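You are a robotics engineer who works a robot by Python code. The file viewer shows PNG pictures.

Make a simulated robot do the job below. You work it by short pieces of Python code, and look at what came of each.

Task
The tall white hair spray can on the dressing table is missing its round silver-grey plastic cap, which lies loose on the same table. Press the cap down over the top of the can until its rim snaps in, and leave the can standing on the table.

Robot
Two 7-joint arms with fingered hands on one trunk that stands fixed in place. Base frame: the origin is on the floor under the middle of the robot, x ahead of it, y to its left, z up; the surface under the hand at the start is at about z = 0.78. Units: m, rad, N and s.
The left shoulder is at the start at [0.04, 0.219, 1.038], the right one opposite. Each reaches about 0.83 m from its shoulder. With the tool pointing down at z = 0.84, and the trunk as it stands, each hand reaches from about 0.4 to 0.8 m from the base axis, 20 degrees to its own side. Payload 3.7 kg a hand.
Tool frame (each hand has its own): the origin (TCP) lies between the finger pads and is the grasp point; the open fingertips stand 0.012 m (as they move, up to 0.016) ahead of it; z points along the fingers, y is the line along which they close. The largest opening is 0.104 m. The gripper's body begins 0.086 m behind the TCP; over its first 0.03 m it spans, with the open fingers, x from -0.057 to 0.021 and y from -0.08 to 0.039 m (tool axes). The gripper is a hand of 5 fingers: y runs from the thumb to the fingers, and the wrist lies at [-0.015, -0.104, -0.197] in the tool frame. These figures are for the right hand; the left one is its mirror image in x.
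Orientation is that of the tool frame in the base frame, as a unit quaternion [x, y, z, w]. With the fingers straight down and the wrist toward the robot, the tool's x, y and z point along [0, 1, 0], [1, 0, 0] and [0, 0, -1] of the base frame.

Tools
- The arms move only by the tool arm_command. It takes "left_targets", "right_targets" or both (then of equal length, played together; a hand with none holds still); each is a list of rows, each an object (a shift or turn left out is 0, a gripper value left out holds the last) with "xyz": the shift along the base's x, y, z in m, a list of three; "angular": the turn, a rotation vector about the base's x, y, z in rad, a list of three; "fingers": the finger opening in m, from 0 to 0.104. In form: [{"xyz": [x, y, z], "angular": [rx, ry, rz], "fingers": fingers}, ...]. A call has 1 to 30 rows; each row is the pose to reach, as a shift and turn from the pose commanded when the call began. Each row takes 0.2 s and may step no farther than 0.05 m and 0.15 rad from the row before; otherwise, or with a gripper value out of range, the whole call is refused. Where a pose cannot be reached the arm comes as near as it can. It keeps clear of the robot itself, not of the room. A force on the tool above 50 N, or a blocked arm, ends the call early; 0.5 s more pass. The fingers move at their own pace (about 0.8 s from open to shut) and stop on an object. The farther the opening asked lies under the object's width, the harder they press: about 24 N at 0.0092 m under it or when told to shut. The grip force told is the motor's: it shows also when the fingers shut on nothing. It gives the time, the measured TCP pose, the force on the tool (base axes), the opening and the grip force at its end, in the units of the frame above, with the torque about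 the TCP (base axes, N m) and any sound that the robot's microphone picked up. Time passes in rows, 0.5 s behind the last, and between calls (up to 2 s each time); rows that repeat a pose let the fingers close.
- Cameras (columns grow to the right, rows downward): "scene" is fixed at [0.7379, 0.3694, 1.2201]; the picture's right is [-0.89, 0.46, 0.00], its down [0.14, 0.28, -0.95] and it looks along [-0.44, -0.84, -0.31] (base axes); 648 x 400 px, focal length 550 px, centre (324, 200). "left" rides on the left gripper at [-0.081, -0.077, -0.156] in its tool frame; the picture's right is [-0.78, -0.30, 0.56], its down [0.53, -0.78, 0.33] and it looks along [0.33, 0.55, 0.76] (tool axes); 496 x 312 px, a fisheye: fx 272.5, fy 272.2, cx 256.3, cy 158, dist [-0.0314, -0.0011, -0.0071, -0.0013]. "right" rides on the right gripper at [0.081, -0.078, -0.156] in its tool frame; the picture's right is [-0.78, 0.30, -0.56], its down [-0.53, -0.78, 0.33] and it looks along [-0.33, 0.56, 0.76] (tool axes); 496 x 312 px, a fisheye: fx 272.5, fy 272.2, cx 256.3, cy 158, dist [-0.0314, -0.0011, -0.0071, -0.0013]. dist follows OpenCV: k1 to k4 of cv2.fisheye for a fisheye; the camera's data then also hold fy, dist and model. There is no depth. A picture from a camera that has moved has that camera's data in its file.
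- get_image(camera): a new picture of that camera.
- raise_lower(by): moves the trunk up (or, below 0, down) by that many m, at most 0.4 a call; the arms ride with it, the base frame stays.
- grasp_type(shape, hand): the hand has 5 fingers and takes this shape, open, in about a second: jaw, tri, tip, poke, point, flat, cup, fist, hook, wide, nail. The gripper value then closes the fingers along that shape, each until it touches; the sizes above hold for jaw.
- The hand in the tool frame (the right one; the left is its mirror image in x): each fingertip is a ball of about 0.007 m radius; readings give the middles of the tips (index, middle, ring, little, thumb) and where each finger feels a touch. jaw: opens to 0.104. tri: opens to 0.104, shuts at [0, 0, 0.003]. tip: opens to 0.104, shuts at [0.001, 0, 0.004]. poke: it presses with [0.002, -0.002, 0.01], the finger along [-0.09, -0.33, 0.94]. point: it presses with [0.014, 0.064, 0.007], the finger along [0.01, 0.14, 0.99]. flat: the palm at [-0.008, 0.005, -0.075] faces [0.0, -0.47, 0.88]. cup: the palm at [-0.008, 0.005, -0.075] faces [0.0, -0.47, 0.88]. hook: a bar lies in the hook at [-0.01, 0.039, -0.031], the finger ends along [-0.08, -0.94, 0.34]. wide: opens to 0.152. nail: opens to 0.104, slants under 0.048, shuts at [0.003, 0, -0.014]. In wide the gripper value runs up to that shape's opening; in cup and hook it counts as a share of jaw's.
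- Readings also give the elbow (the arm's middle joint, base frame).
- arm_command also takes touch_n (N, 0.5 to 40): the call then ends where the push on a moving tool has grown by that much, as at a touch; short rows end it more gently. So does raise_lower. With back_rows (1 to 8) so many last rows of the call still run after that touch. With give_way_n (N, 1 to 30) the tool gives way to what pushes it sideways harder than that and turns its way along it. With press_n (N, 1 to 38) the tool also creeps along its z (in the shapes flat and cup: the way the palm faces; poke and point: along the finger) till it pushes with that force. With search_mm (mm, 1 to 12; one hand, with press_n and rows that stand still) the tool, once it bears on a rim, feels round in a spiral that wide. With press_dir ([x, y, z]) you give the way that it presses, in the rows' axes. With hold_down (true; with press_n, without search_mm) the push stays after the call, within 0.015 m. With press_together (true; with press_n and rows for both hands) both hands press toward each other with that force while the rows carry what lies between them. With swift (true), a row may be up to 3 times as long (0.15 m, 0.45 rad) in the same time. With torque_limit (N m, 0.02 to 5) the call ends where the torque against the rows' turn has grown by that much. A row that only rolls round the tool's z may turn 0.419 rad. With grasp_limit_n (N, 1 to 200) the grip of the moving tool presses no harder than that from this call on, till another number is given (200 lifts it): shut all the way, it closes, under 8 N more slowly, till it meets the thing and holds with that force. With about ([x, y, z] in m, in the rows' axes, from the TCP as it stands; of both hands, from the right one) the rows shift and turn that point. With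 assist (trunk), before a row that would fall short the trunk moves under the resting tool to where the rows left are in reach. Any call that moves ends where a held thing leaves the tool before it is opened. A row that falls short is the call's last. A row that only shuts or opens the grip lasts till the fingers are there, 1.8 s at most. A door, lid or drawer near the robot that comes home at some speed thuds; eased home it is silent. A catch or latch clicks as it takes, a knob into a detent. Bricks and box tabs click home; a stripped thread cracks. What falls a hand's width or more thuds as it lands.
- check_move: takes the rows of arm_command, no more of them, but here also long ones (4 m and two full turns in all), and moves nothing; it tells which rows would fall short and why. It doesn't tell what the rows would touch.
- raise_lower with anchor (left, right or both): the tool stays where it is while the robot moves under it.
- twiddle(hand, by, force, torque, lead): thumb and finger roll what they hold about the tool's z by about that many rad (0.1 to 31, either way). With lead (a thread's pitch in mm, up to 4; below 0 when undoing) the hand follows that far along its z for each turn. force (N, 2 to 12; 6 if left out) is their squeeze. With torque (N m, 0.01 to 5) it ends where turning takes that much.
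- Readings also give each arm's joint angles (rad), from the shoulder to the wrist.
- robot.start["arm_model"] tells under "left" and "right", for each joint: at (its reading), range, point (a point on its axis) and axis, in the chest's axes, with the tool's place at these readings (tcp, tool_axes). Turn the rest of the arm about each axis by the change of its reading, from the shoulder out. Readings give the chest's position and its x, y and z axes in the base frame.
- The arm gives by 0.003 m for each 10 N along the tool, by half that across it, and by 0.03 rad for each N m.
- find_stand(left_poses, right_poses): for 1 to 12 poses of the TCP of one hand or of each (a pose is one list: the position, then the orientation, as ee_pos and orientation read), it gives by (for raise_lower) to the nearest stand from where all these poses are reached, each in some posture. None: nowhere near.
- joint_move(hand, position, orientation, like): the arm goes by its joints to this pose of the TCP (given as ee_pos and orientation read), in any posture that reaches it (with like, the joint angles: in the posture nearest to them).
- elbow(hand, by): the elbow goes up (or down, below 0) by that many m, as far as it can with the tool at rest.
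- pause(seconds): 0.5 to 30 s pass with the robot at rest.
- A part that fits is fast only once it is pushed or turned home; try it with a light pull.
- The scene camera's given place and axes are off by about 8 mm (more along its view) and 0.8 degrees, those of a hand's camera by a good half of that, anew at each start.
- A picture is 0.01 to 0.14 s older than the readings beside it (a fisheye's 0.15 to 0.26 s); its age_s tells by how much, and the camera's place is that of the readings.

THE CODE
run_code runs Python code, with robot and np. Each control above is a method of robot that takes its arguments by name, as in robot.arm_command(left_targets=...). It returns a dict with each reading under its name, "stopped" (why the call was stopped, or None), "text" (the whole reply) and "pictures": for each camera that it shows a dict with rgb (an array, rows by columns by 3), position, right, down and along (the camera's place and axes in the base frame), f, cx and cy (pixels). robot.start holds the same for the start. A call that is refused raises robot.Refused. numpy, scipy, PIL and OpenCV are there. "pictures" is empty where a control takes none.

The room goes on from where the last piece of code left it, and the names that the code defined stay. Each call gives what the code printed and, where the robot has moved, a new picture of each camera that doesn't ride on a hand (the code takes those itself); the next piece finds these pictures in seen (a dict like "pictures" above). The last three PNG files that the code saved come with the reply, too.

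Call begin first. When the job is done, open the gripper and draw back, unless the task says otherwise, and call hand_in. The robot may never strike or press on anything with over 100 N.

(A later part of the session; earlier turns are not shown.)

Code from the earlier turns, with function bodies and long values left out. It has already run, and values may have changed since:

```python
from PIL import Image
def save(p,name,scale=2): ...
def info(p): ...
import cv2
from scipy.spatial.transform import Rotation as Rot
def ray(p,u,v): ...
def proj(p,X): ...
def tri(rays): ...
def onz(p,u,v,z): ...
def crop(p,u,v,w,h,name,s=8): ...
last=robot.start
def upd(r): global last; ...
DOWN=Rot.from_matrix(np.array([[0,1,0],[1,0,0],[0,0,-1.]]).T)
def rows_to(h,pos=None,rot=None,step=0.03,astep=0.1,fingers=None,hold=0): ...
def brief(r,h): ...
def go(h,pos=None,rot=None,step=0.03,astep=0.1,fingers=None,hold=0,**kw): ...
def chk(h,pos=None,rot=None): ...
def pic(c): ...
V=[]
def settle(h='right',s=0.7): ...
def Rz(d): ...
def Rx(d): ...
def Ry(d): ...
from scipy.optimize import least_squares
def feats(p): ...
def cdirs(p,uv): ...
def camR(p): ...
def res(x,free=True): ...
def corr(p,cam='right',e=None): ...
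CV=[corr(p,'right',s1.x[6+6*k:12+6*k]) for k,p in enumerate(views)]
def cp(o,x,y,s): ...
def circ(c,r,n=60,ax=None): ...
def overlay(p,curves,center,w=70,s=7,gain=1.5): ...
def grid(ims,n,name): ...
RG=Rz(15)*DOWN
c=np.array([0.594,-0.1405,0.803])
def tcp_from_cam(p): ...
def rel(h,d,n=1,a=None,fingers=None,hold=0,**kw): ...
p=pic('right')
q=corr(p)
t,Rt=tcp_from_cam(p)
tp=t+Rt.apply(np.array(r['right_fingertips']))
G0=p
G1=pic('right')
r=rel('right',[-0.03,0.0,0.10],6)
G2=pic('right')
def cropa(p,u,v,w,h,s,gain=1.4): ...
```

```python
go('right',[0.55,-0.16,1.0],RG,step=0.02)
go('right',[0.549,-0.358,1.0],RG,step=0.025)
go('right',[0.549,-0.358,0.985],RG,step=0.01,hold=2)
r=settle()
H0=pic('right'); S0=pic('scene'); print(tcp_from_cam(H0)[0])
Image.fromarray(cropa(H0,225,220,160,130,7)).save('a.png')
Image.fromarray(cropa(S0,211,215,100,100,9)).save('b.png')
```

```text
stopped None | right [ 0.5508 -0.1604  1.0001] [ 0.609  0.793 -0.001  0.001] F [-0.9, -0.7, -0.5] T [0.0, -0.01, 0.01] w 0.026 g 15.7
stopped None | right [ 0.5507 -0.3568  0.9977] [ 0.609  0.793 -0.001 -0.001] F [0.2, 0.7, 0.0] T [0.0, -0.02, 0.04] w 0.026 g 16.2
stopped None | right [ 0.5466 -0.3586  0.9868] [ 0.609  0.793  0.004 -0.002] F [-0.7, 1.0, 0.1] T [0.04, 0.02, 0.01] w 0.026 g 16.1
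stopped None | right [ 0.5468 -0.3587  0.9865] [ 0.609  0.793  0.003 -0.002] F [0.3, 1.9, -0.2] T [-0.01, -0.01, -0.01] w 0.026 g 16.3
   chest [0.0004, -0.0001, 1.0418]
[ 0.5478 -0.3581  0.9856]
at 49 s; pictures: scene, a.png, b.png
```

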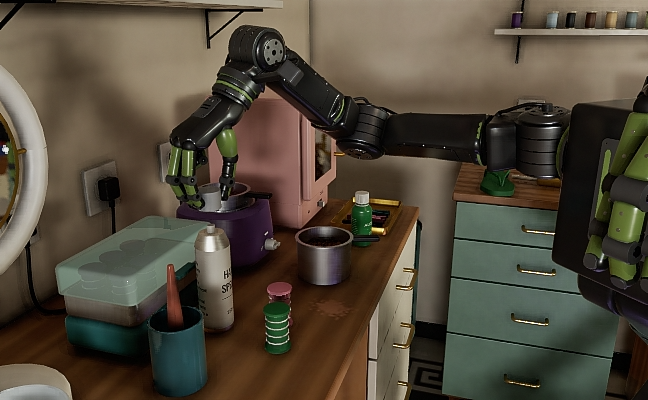

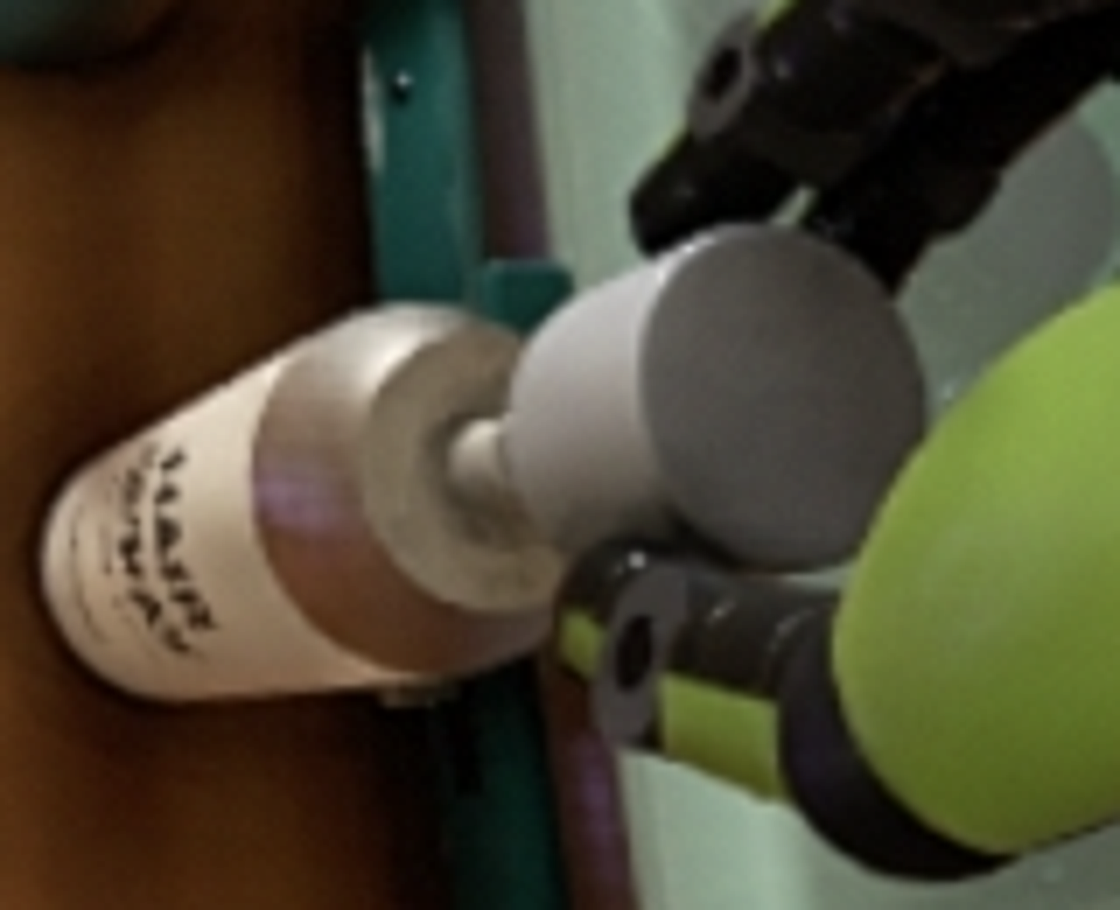

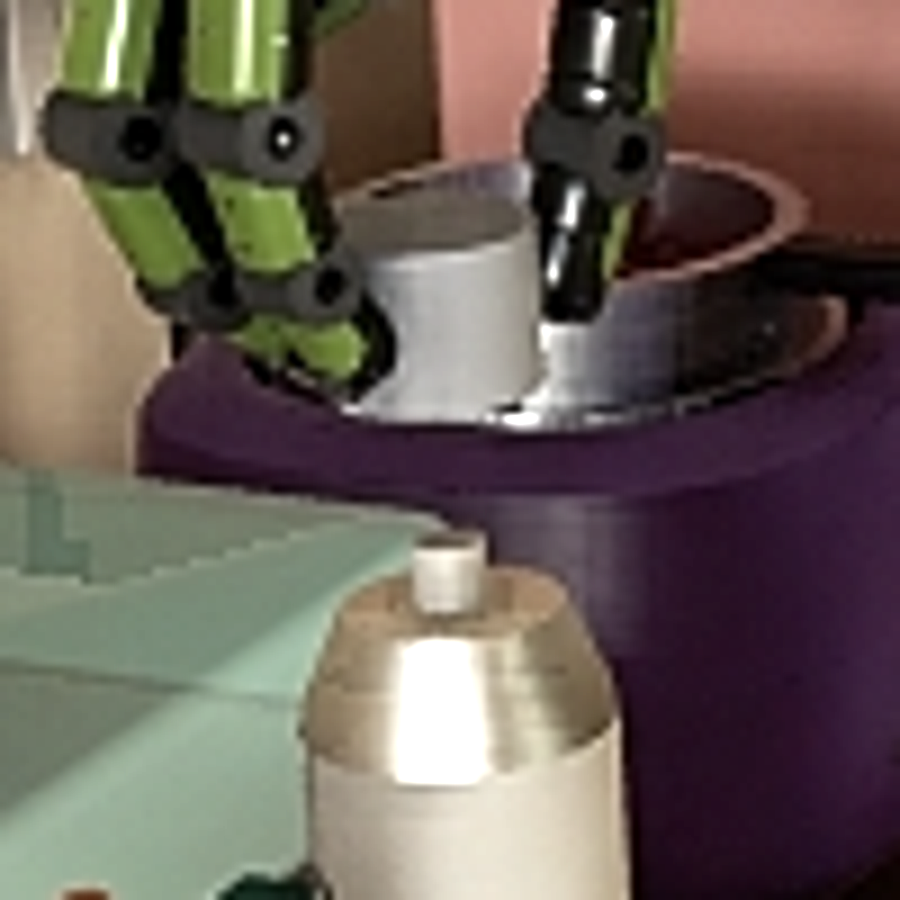

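```python
from scipy.ndimage import map_coordinates, gaussian_filter
def edges(p,pts_px,cen_px,rng=2.5,minq=4):
    im=np.stack([gaussian_filter(p['rgb'][...,k].astype(float),0.6) for k in range(3)],-1)
    tang=np.gradient(pts_px,axis=0); nrm=np.c_[tang[:,1],-tang[:,0]]; nrm/=np.linalg.norm(nrm,axis=1)[:,None]
    s=np.arange(-rng,rng+.01,0.1); out=[];ok=[]
    for a,nn in zip(pts_px,nrm):
        Q=a+s[:,None]*nn
        v=np.stack([map_coordinates(im[...,k],[Q[:,1],Q[:,0]],order=3,prefilter=False) for k in range(3)],1)
        g=np.linalg.norm(np.gradient(v,0.1,axis=0),axis=1); i=g.argmax()
        out.append(Q[i]); ok.append(0<i<len(s)-1 and g[i]>minq)
    return np.array(out),np.array(ok)
def arc(c,r,a0,a1,n=30):
    t=np.radians(np.linspace(a0,a1,n)); return np.array(c)+np.c_[r*np.cos(t),r*np.sin(t),0*t]
def raysof(p,uv): return cdirs(p,uv)@camR(p).T
def circres(p,D,c,r,nrm=np.array([0,0,1.])):
    o=p['position']; s=((c-o)@nrm)/(D@nrm); X=o+D*s[:,None]; return (np.linalg.norm(X-c,axis=1)-r)
def heading(p,c): d=p['position']-c; return np.degrees(np.arctan2(d[1],d[0]))
H0c=corr(H0)
# can: flat top rim and shoulder line, several views
canviews=[CV[1],CV[2],CV[8],CV[9],H0c]
x=np.array([0.548,-0.3585,0.927,0.0175,0.907,0.0245]); sh=np.zeros((len(canviews),2))
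for it in range(3):
    E=[]
    for k,pv in enumerate(canviews):
        h=heading(pv,np.r_[x[:2],x[2]]); cxy=x[:2]+sh[k]
        span=95 if k==4 else 170
        e,ok=edges(pv,proj(pv,arc(np.r_[cxy,x[2]],x[3],h-span,h+span,40)),None,2.5 if it==0 else 1.5); E.append((k,0,raysof(pv,e[ok]),e[ok]))
        e,ok=edges(pv,proj(pv,arc(np.r_[cxy,x[4]],x[5],h-75,h+75,30)),None,3 if it==0 else 1.5); E.append((k,1,raysof(pv,e[ok]),e[ok]))
    def f(y):
        s=y[6:].reshape(-1,2)
        return np.concatenate([circres(canviews[k],D,np.r_[y[:2]+s[k],y[2+2*j]],y[3+2*j])/0.0004 for k,j,D,_ in E]+[s.ravel()/0.0006])
    so=least_squares(f,np.r_[x,sh.ravel()],loss='soft_l1',x_scale=0.001); x=so.x[:6]; sh=so.x[6:].reshape(-1,2); print(x,sh.ravel(),np.median(np.abs(so.fun))*0.4)
CAN=x.copy(); canH0=x[:2]+sh[4]; print('can in H0',canH0)
# cap top on the table
capviews=[CV[3],CV[4],CV[5],CV[6],CV[7],CV[8],corr(V[-1])]
y=np.array([0.594,-0.1405,0.803,0.017]); sh=np.zeros((len(capviews),2))
for it in range(3):
    E=[]
    for k,pv in enumerate(capviews):
        e,ok=edges(pv,proj(pv,arc(np.r_[y[:2]+sh[k],y[2]],y[3],0,355,48)),None,1.8); E.append((k,raysof(pv,e[ok])))
    def f(z):
        s=z[4:].reshape(-1,2)
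        return np.concatenate([circres(capviews[k],D,np.r_[z[:2]+s[k],z[2]],z[3])/0.0004 for k,D in E]+[s.ravel()/0.0006])
    so=least_squares(f,np.r_[y,sh.ravel()],loss='soft_l1',x_scale=0.001); y=so.x[:4]; sh=so.x[4:].reshape(-1,2); print(y,sh.ravel(),np.median(np.abs(so.fun))*0.4)
CAP=y.copy()
z=np.array([0.5465,-0.3585,0.992,0,0])
for it in range(4):
    ro=Rot.from_rotvec([z[3],z[4],0])
    e,ok=edges(H0c,proj(H0c,circ(z[:3],CAP[3],60,ro)),None,2.5 if it<2 else 1.5); D=raysof(H0c,e[ok])
    so=least_squares(lambda w:np.r_[circres(H0c,D,w[:3],CAP[3],Rot.from_rotvec([w[3],w[4],0]).apply([0,0,1]))/0.0003,w[3:]/0.03],z,loss='soft_l1',x_scale=0.001); z=so.x; print(z,np.median(np.abs(so.fun))*.3)
ro=Rot.from_rotvec([z[3],z[4],0])
Image.fromarray(overlay(H0c,[circ(z[:3],CAP[3],50,ro),circ(z[:3]-ro.apply([0,0,0.028]),CAP[3]+.0005,50,ro),circ(np.r_[canH0,CAN[2]],CAN[3],50),circ(np.r_[canH0,CAN[4]],CAN[5],50),circ(np.r_[canH0,0.775],CAN[5],50)],np.r_[canH0,0.93],140,8)).save('a.png')
```

```text
[ 0.5443 -0.3564  0.9338  0.0175  0.9153  0.0253] [-0.0002 -0.0003 -0.0001  0.     -0.0007 -0.0001  0.0002  0.0001  0.001
  0.0004] 0.16373302134073053
[ 0.5443 -0.3564  0.9337  0.0175  0.9151  0.0252] [-0.0001 -0.0003 -0.0002 -0.0001 -0.0004 -0.      0.0002  0.      0.001
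  0.0004] 0.1444893920004922
[ 0.5444 -0.3564  0.9336  0.0175  0.915   0.0252] [-0.0001 -0.0002 -0.0003 -0.0002 -0.0004  0.      0.0002  0.      0.001
  0.0004] 0.13481211725724362
can in H0 [ 0.5453 -0.356 ]
[ 0.594  -0.1406  0.8033  0.0174] [-0.0005  0.0004  0.0016 -0.0005 -0.     -0.0001 -0.      0.     -0.0004
 -0.      0.0011  0.0002 -0.0005 -0.0001] 0.2419569598796148
[ 0.5937 -0.1406  0.8038  0.0173] [-0.0005  0.0004  0.002  -0.0006 -0.      0.0001  0.     -0.     -0.0004
 -0.0002  0.001   0.     -0.0005  0.0001] 0.26296270307703606
[ 0.5937 -0.1406  0.8038  0.0173] [-0.0005  0.0005  0.002  -0.0006 -0.      0.0001  0.     -0.     -0.0004
 -0.0002  0.001   0.     -0.0005  0.0001] 0.25835449296593427
[ 0.5462 -0.3585  0.9937 -0.0074 -0.0073] 0.3349705219795399
[ 0.546  -0.3588  0.9947  0.0741  0.014 ] 0.3053615095766175
[ 0.5462 -0.3592  0.9942  0.0471  0.0202] 0.2018060353601446
[ 0.5463 -0.3592  0.9941  0.0435  0.0218] 0.19941884417357778
at 49 s; pictures: a.png
```

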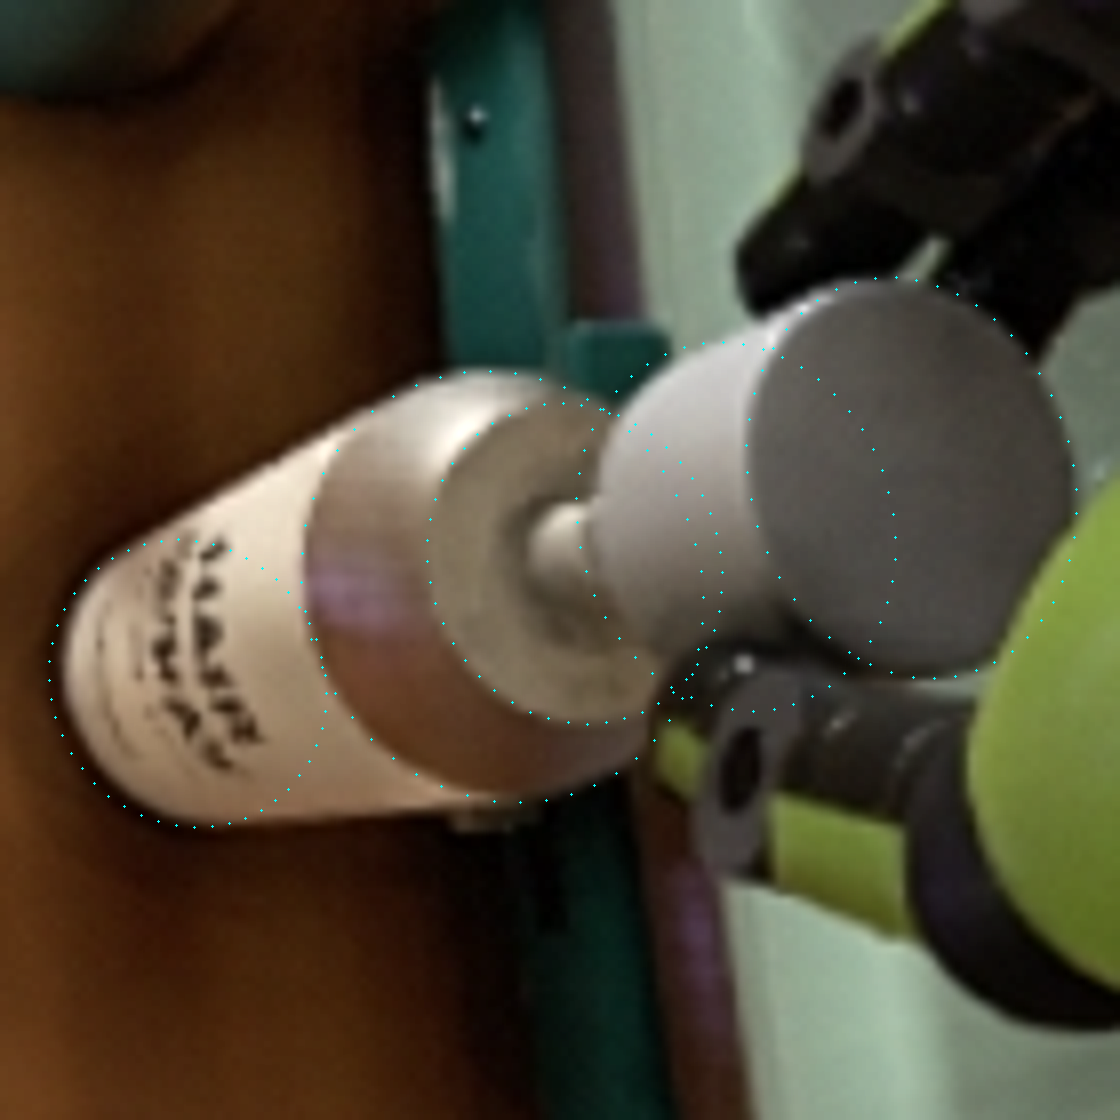

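```python
RL=Rz(-15)*Ry(-35)*DOWN
Cl=np.array([0.315,-0.235,1.0]); TL=Cl+RL.apply([0.081,0.077,0.156]); print(TL)
rows=rows_to('left',TL+[0,0,0.03],RL,0.03,0.1); print(len(rows))
print(robot.check_move(left_targets=rows)['text'])
print(last['right_elbow'],last['right_joint angles'])
print(robot.find_stand(left_poses=[list(TL)+list(RL.as_quat())])['text'])
```

```text
[ 0.4833 -0.1962  0.9164]
15
every row is in reach
left fingertips at the last pose, as now bent (base frame): [[0.53, -0.216, 0.979], [0.535, -0.199, 0.979], [0.538, -0.183, 0.983], [0.529, -0.165, 0.996], [0.438, -0.185, 0.913]]
[0.2117, -0.4841, 1.0289] [1.422, 1.038, -0.867, 1.524, 1.358, -1.496, 0.14]
by: 0.0
at 49 s; pictures: scene
```

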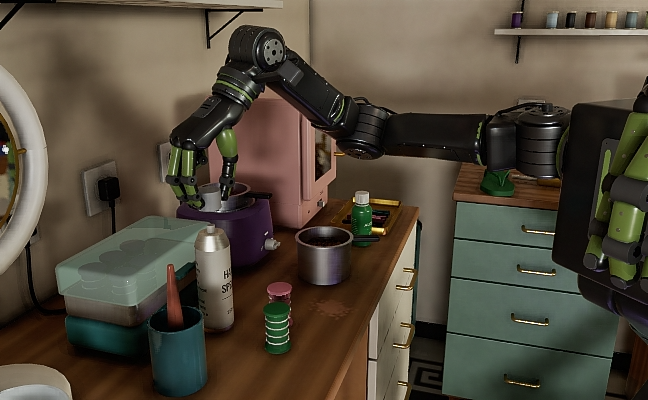

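```python
go('left',[0.44,-0.08,1.0],RL,fingers=0.03)
go('left',[0.465,-0.185,0.925],RL,step=0.02,hold=1)
r=settle('left'); brief(r,'right')
L1=pic('left'); save(L1,'a.png')
u,v=proj(L1,[0.546,-0.357,0.95])[0]; print(u,v)
Image.fromarray(cropa(L1,u,v,120,120,8)).save('b.png')
```

```text
stopped None | left [ 0.4407 -0.0808  1.0022] [0.757 0.58  0.185 0.237] F [0.8, 0.0, -0.6] T [0.03, -0.01, -0.02] w 0.0294 g 0.0
stopped None | left [ 0.464  -0.1861  0.9253] [0.755 0.582 0.184 0.24 ] F [0.2, 0.0, 0.8] T [0.0, 0.03, 0.0] w 0.0294 g 0.0
stopped None | left [ 0.4644 -0.1859  0.9252] [0.756 0.581 0.182 0.242] F [0.2, 0.2, -0.4] T [-0.01, -0.01, 0.02] w 0.0294 g 0.1
   chest [0.0005, -0.0013, 1.0375]
stopped None | right [ 0.5473 -0.3593  0.985 ] [ 0.609  0.793  0.003 -0.002] F [0.3, 0.5, -0.4] T [0.01, -0.02, 0.0] w 0.026 g 15.9
363.90347959351425 45.536728784348895
at 55 s; pictures: scene, a.png, b.png
```

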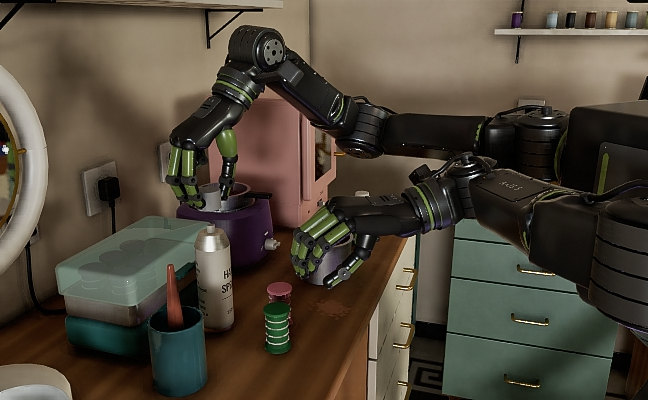

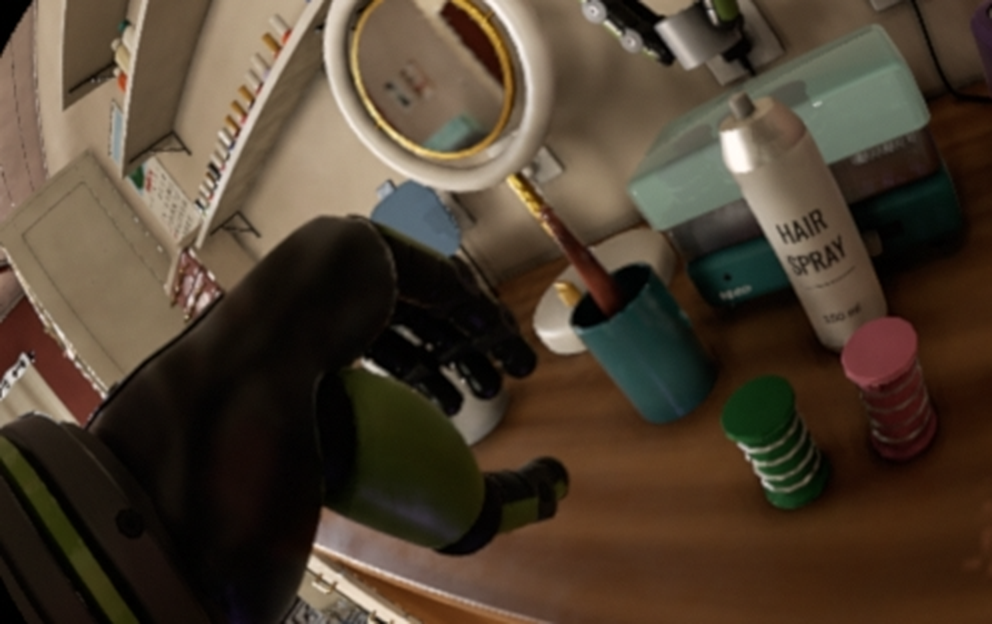

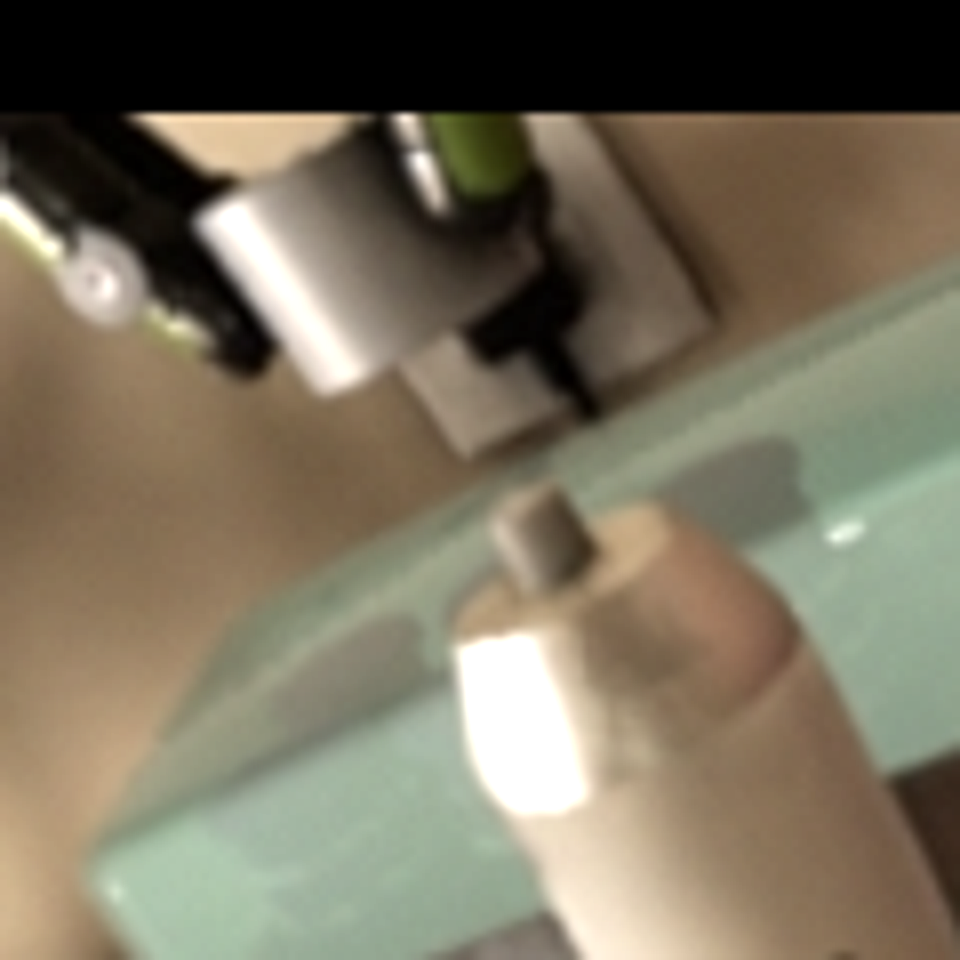

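```python
RL=Rz(-12)*Ry(-47)*DOWN
Cl=np.array([0.325,-0.27,0.985]); TL=Cl+RL.apply([0.081,0.077,0.156]); print(TL)
print(robot.check_move(left_targets=rows_to('left',TL,RL))['text'])
```

```text
[ 0.5048 -0.2254  0.9349]
every row is in reach
left fingertips at the last pose, as now bent (base frame): [[0.521, -0.234, 0.948], [0.525, -0.217, 0.948], [0.526, -0.201, 0.95], [0.522, -0.184, 0.961], [0.492, -0.222, 0.915]]
at 55 s; pictures: scene
```

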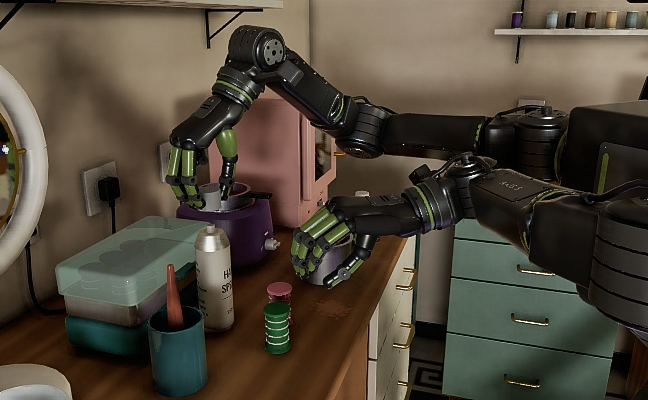

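```python
go('left',TL,RL,step=0.015,astep=0.05,hold=1)
rel('right',[0,0,-0.012],3,hold=1)
settle()
def rect(p,cen,W=0.05,H=0.05,ppm=7000,gain=1.3,gam=0.85,marks=True):
    cen=np.array(cen); d=cen-p['position']; d[2]=0; d/=np.linalg.norm(d); rt=np.array([d[1],-d[0],0])
    a=np.arange(-W,W,1/ppm); b=np.arange(H,-H,-1/ppm); A,B=np.meshgrid(a,b)
    X=cen+A[...,None]*rt+B[...,None]*np.array([0,0,1.])
    uv=proj(p,X.reshape(-1,3)).reshape(*A.shape,2).astype(np.float32)
    im=cv2.remap(p['rgb'],uv[...,0],uv[...,1],cv2.INTER_CUBIC)
    im=np.clip(255*(im/255.)**gam*gain,0,255).astype(np.uint8)
    if marks:
        for k in np.arange(-0.04,0.041,0.01):
            for m in np.arange(-0.04,0.041,0.01):
                cv2.circle(im,(int(round((k+W)*ppm)),int(round((H-m)*ppm))),1,(0,255,255) if abs(k)>1e-6 else (255,0,0),-1)
    return im,rt
L2=pic('left'); S2=pic('scene'); H2=pic('right')
cen=[0.546,-0.357,0.94]
a,rtL=rect(L2,cen,gain=1.1); b,rtS=rect(S2,cen,gain=1.1); print(rtL,rtS,L2['position'])
grid([a,b],2,'a.png')
```

```text
stopped None | left [ 0.5036 -0.2229  0.9351] [0.714 0.577 0.252 0.306] F [0.2, 0.7, 0.2] T [0.01, 0.0, 0.0] w 0.0294 g 0.1
stopped None | right [ 0.5463 -0.3592  0.9745] [ 0.609  0.793  0.003 -0.002] F [1.4, 0.1, -0.5] T [0.01, 0.01, 0.01] w 0.0265 g 15.9
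stopped None | right [ 0.5464 -0.3592  0.9746] [ 0.609  0.793  0.003 -0.002] F [0.4, 0.1, -0.2] T [0.01, 0.0, 0.05] w 0.0265 g 15.7
   chest [0.0011, -0.0034, 1.0429]
[-0.3725 -0.928   0.    ] [-0.9668  0.2554  0.    ] [ 0.3238 -0.2678  0.9846]
at 58 s; pictures: scene, a.png
```

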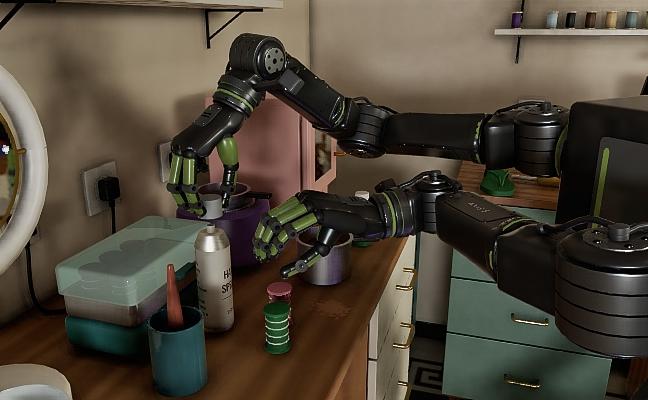

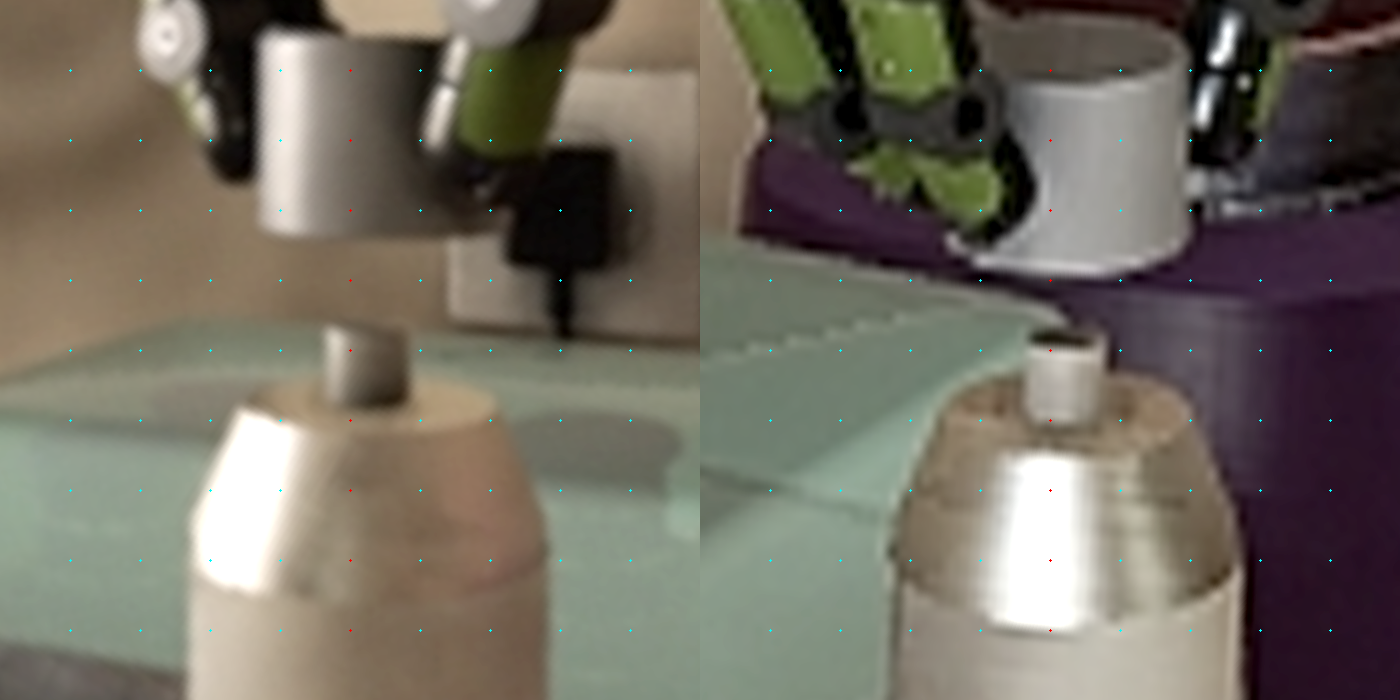

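```python
rel('right',[0.0005,0.0013,-0.004],2)
rel('right',[0,0,-0.013],6,touch_n=3)
r=settle(); print(r['right_mean force'])
def look(name='a.png'):
    global L2,S2,H2
    L2=pic('left'); S2=pic('scene'); H2=pic('right')
    a,_=rect(L2,cen,gain=1.1); b,_=rect(S2,cen,gain=1.1)
    grid([a,b],2,name)
    Image.fromarray(cropa(H2,230,218,120,110,7)).save('b.png')
look()
```

```text
stopped None | right [ 0.5469 -0.3584  0.97  ] [ 0.609  0.793  0.004 -0.002] F [0.0, -0.2, 0.1] T [-0.03, -0.02, -0.02] w 0.0265 g 16.1
stopped None | right [ 0.5452 -0.3574  0.9573] [ 0.609  0.793  0.003 -0.002] F [-0.3, 1.0, 0.6] T [-0.01, -0.02, -0.01] w 0.0264 g 15.8
stopped None | right [ 0.5451 -0.3575  0.9575] [ 0.609  0.793  0.003 -0.002] F [0.2, -0.1, 0.4] T [-0.02, -0.01, 0.0] w 0.0267 g 15.8
   chest [0.0011, -0.0034, 1.0429]
[0.21, -0.14, -0.5]
at 61 s; pictures: scene, a.png, b.png
```

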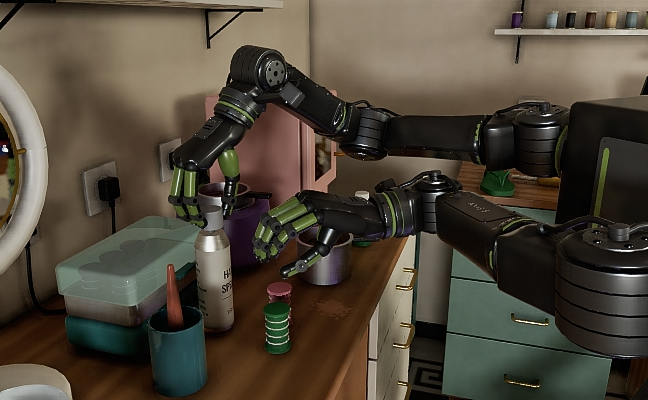

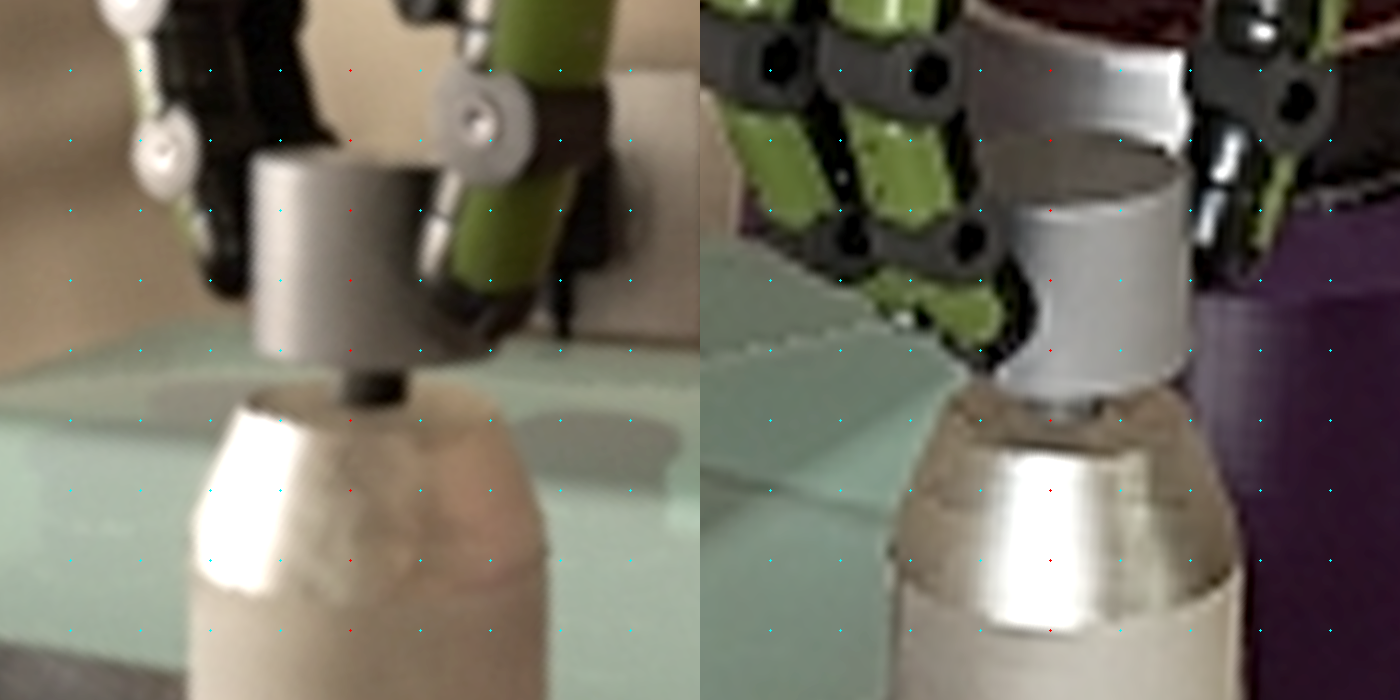

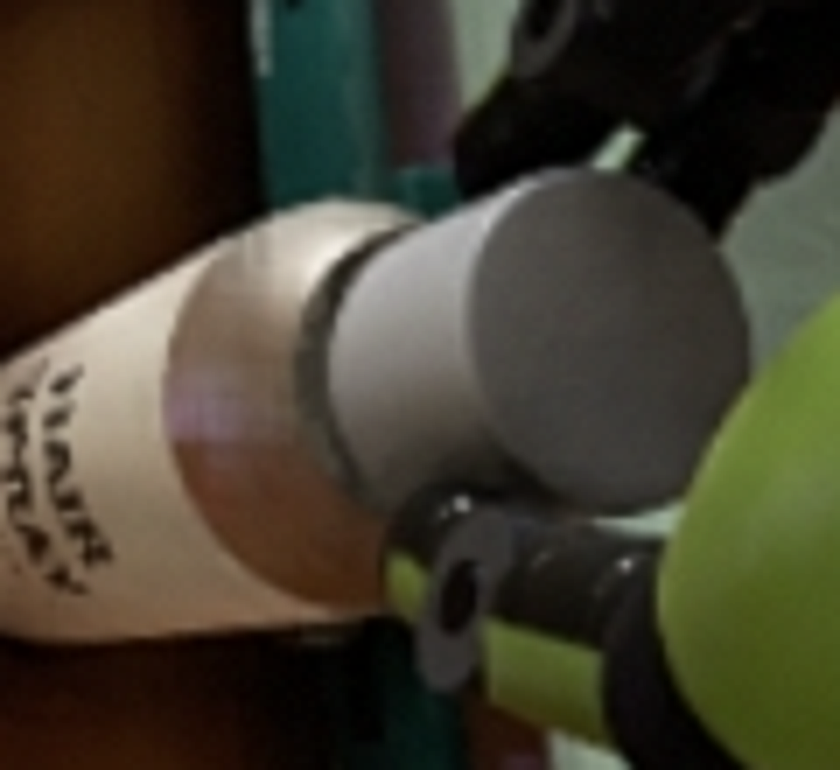

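```python
rel('right',[0.0004,0.0004,-0.001],1)
r=rel('right',[0,0,-0.010],14,touch_n=3); print([l for l in r['text'].split('\n') if not l.startswith('left')])
r=settle(); print(r['right_mean force'])
look()
```

```text
stopped None | right [ 0.5463 -0.3575  0.957 ] [ 0.609  0.793  0.004 -0.002] F [-0.2, -0.1, 0.6] T [0.03, 0.01, 0.01] w 0.0267 g 15.7
stopped stopped in row 13 (right hand): the force on the tool changed by as much as was asked; the commanded pose now lies on the row's line, as far along as the tool got | right [ 0.5483 -0.3554  0.9491] [ 0.609  0.793  0.004 -0.002] F [-0.1, 0.9, 2.2] T [0.0, 0.01, 0.04] w 0.0267 g 16.1
['t: 64.6', 'right_ee_pos: [0.5483, -0.3554, 0.9491]', 'right_orientation: [0.609, 0.793, 0.004, -0.002]', 'right_contact_force: [-0.1, 0.9, 2.2]', 'right_ft_torque: [0.0, 0.01, 0.04]', 'right_gripper_width: 0.0267', 'right_gripper_force: 16.1', 'right_shape: tri', 'right_fingertips: [[0.0085, 0.018, 0.0034], [-0.0087, 0.0197, 0.0026], [-0.025, -0.0054, -0.066], [-0.0374, -0.0048, -0.07], [0.001, -0.0227, 0.0023]]', 'right_touch: [[0.0071, 0.0157, 0.0036], [-0.0069, 0.0157, 0.0031], -, -, [0.0013, -0.0186, 0.0033]]', 'right_joint angles: [1.351, 1.077, -0.913, 1.578, 1.353, -1.391, 0.166]', 'right_elbow: [0.2041, -0.4908, 1.0184]', "right joints allow a turn about the tool's z of: [2.618, -1.396]", 'trunk travel left (down, up): [-0.281, 0.19]', 'chest position: [0.0009, -0.0032, 1.0429]', 'chest axes: [[1.0, 0.0, -0.0015], [0.0, 1.0, 0.0025], [0.0015, -0.0025, 1.0]]', "stopped in row 13 (right hand): the force on the tool changed by as much as was asked; the commanded pose now lies on the row's line, as far along as the tool got"]
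stopped None | right [ 0.5483 -0.3552  0.9491] [ 0.609  0.793  0.003 -0.002] F [0.0, 0.1, 0.6] T [0.0, -0.01, 0.03] w 0.0267 g 16.2
   chest [0.0008, -0.0033, 1.0429]
[-0.58, -0.25, 1.55]
at 65 s; pictures: scene, a.png, b.png
```

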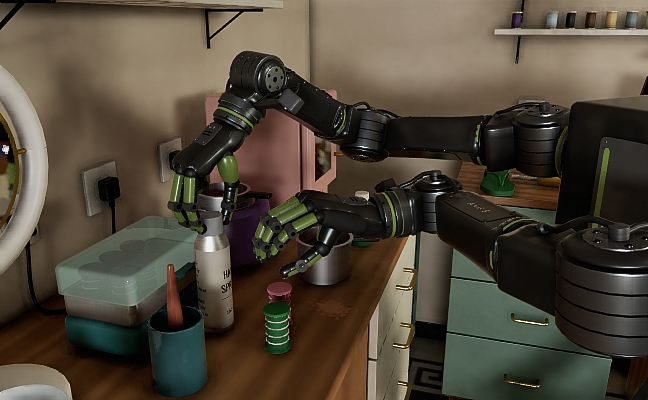

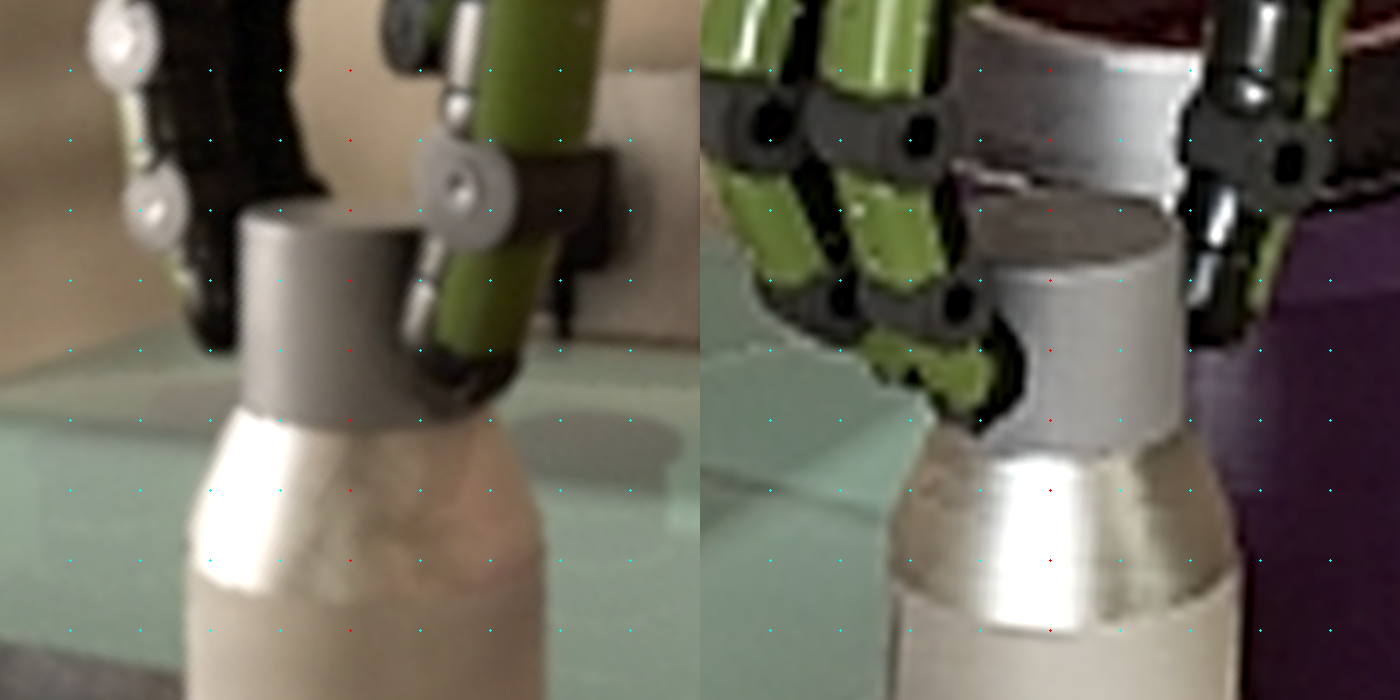

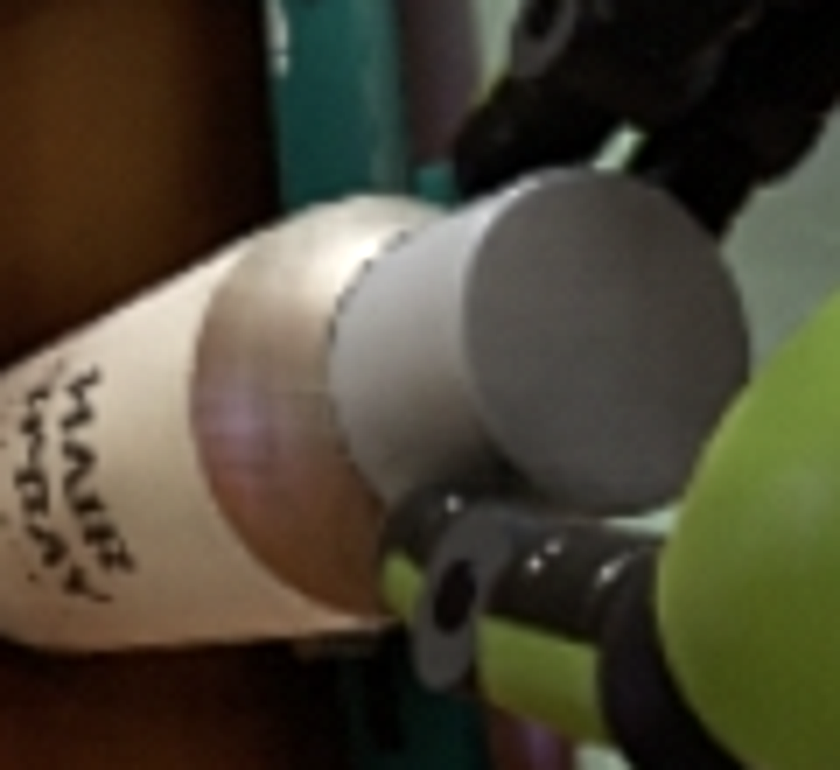

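```python
def show(r): print('\n'.join(l for l in r['text'].split('\n') if not l.startswith(('left','chest','trunk','right_joint','right joints','right_elbow'))))
r=upd(robot.arm_command(right_targets=[{'xyz':[0,0,0]}]*8,press_n=12,press_dir=[0,0,-1],grasp_limit_n=22)); show(r)
look()
```

```text
t: 67.0
right_ee_pos: [0.5489, -0.3565, 0.9494]
right_orientation: [0.609, 0.793, 0.006, 0.0]
right_contact_force: [0.3, -0.9, 12.0]
right_mean force: [-0.2, -0.3, 9.85]
right_ft_torque: [0.0, 0.06, -0.04]
right_gripper_width: 0.026
right_gripper_force: 21.8
right_shape: tri
right_fingertips: [[0.0085, 0.018, 0.0034], [-0.0093, 0.02, 0.0034], [-0.025, -0.0054, -0.066], [-0.0374, -0.0048, -0.07], [-0.0001, -0.023, 0.0029]]
right_touch: [[0.0071, 0.014, 0.0038], [-0.007, 0.0158, 0.003], -, -, [0.0005, -0.0199, 0.0027]]
heard: snap
at 67 s; pictures: scene, a.png, b.png
```

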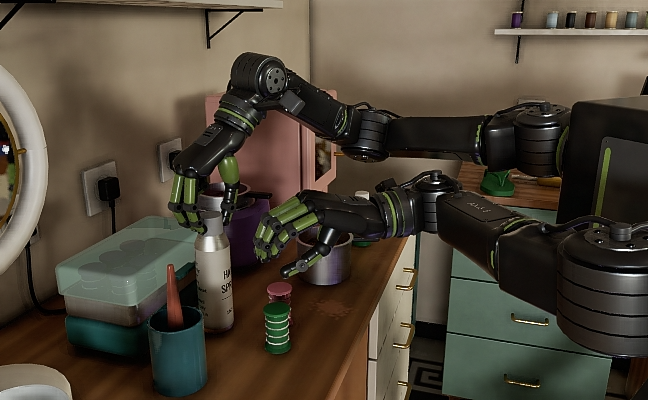

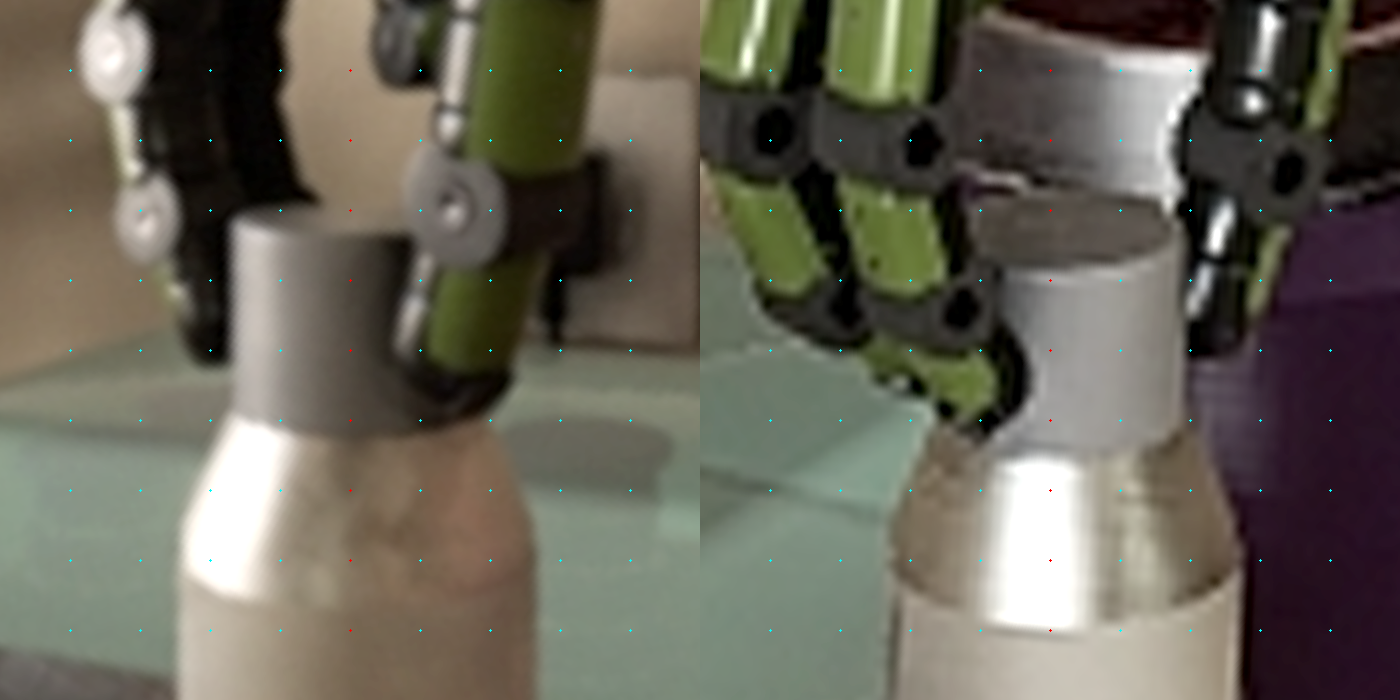

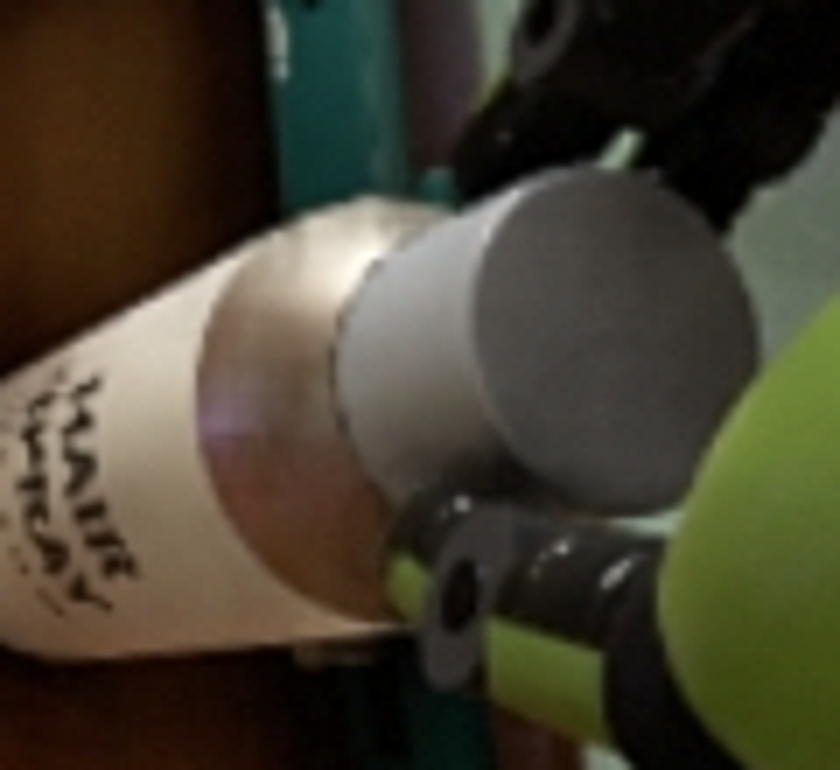

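```python
r=settle(); print(r['right_mean force'])
r=rel('right',[0,0,0.003],4,hold=3); print(r.get('right_mean force'),[l for l in r['text'].split('\n') if 'heard' in l])
```

```text
stopped None | right [ 0.5489 -0.3565  0.9494] [0.609 0.793 0.006 0.   ] F [-0.1, -0.4, 11.0] T [-0.04, 0.08, 0.03] w 0.026 g 22.0
   chest [0.0008, -0.0027, 1.0443]
[-0.08, -0.12, 11.39]
stopped None | right [ 0.5473 -0.3558  0.9485] [0.609 0.793 0.005 0.   ] F [0.4, -0.3, 7.5] T [0.02, 0.02, -0.04] w 0.0259 g 21.8
[0.98, -0.24, 8.24] []
at 69 s; pictures: scene
```

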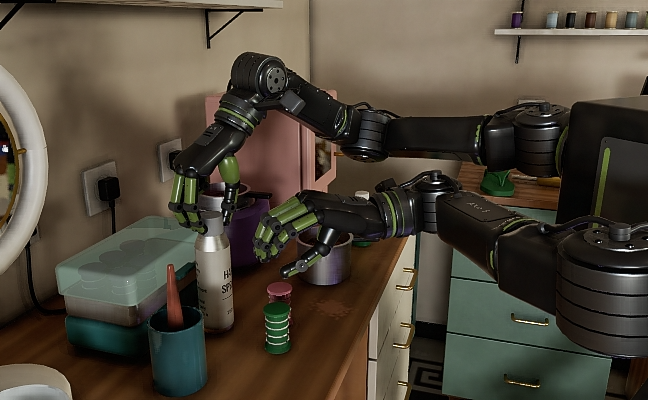

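```python
for i in range(6):
    r=rel('right',[0,0,0.002],2,hold=4); f=r.get('right_mean force'); print(f,[l for l in r['text'].split('\n') if 'heard' in l])
    if f[2]<0.3: break
r=rel('right',[0,0,0.003],3,hold=5); print(r.get('right_mean force'),[l for l in r['text'].split('\n') if 'heard' in l])
look()
```

```text
stopped None | right [ 0.5474 -0.356   0.9488] [ 0.609  0.793  0.004 -0.001] F [-0.2, 0.4, 4.9] T [0.0, 0.03, 0.05] w 0.026 g 22.0
[-0.09, 0.04, 5.39] []
stopped None | right [ 0.5497 -0.3551  0.9489] [ 0.608  0.794  0.004 -0.002] F [-0.5, -0.5, 1.8] T [-0.01, 0.02, 0.02] w 0.0255 g 22.2
[-0.54, -0.3, 1.83] []
stopped None | right [ 0.5485 -0.3562  0.9504] [ 0.608  0.794  0.004 -0.002] F [-0.4, 0.3, -1.2] T [0.0, -0.01, 0.0] w 0.0249 g 21.7
[0.1, -0.23, -1.15] []
stopped None | right [ 0.548  -0.3558  0.9535] [ 0.608  0.794  0.004 -0.001] F [-0.3, -0.3, -1.7] T [-0.06, 0.0, 0.02] w 0.0249 g 21.8
[-0.26, -0.42, -1.32] []
at 75 s; pictures: scene, a.png, b.png
```

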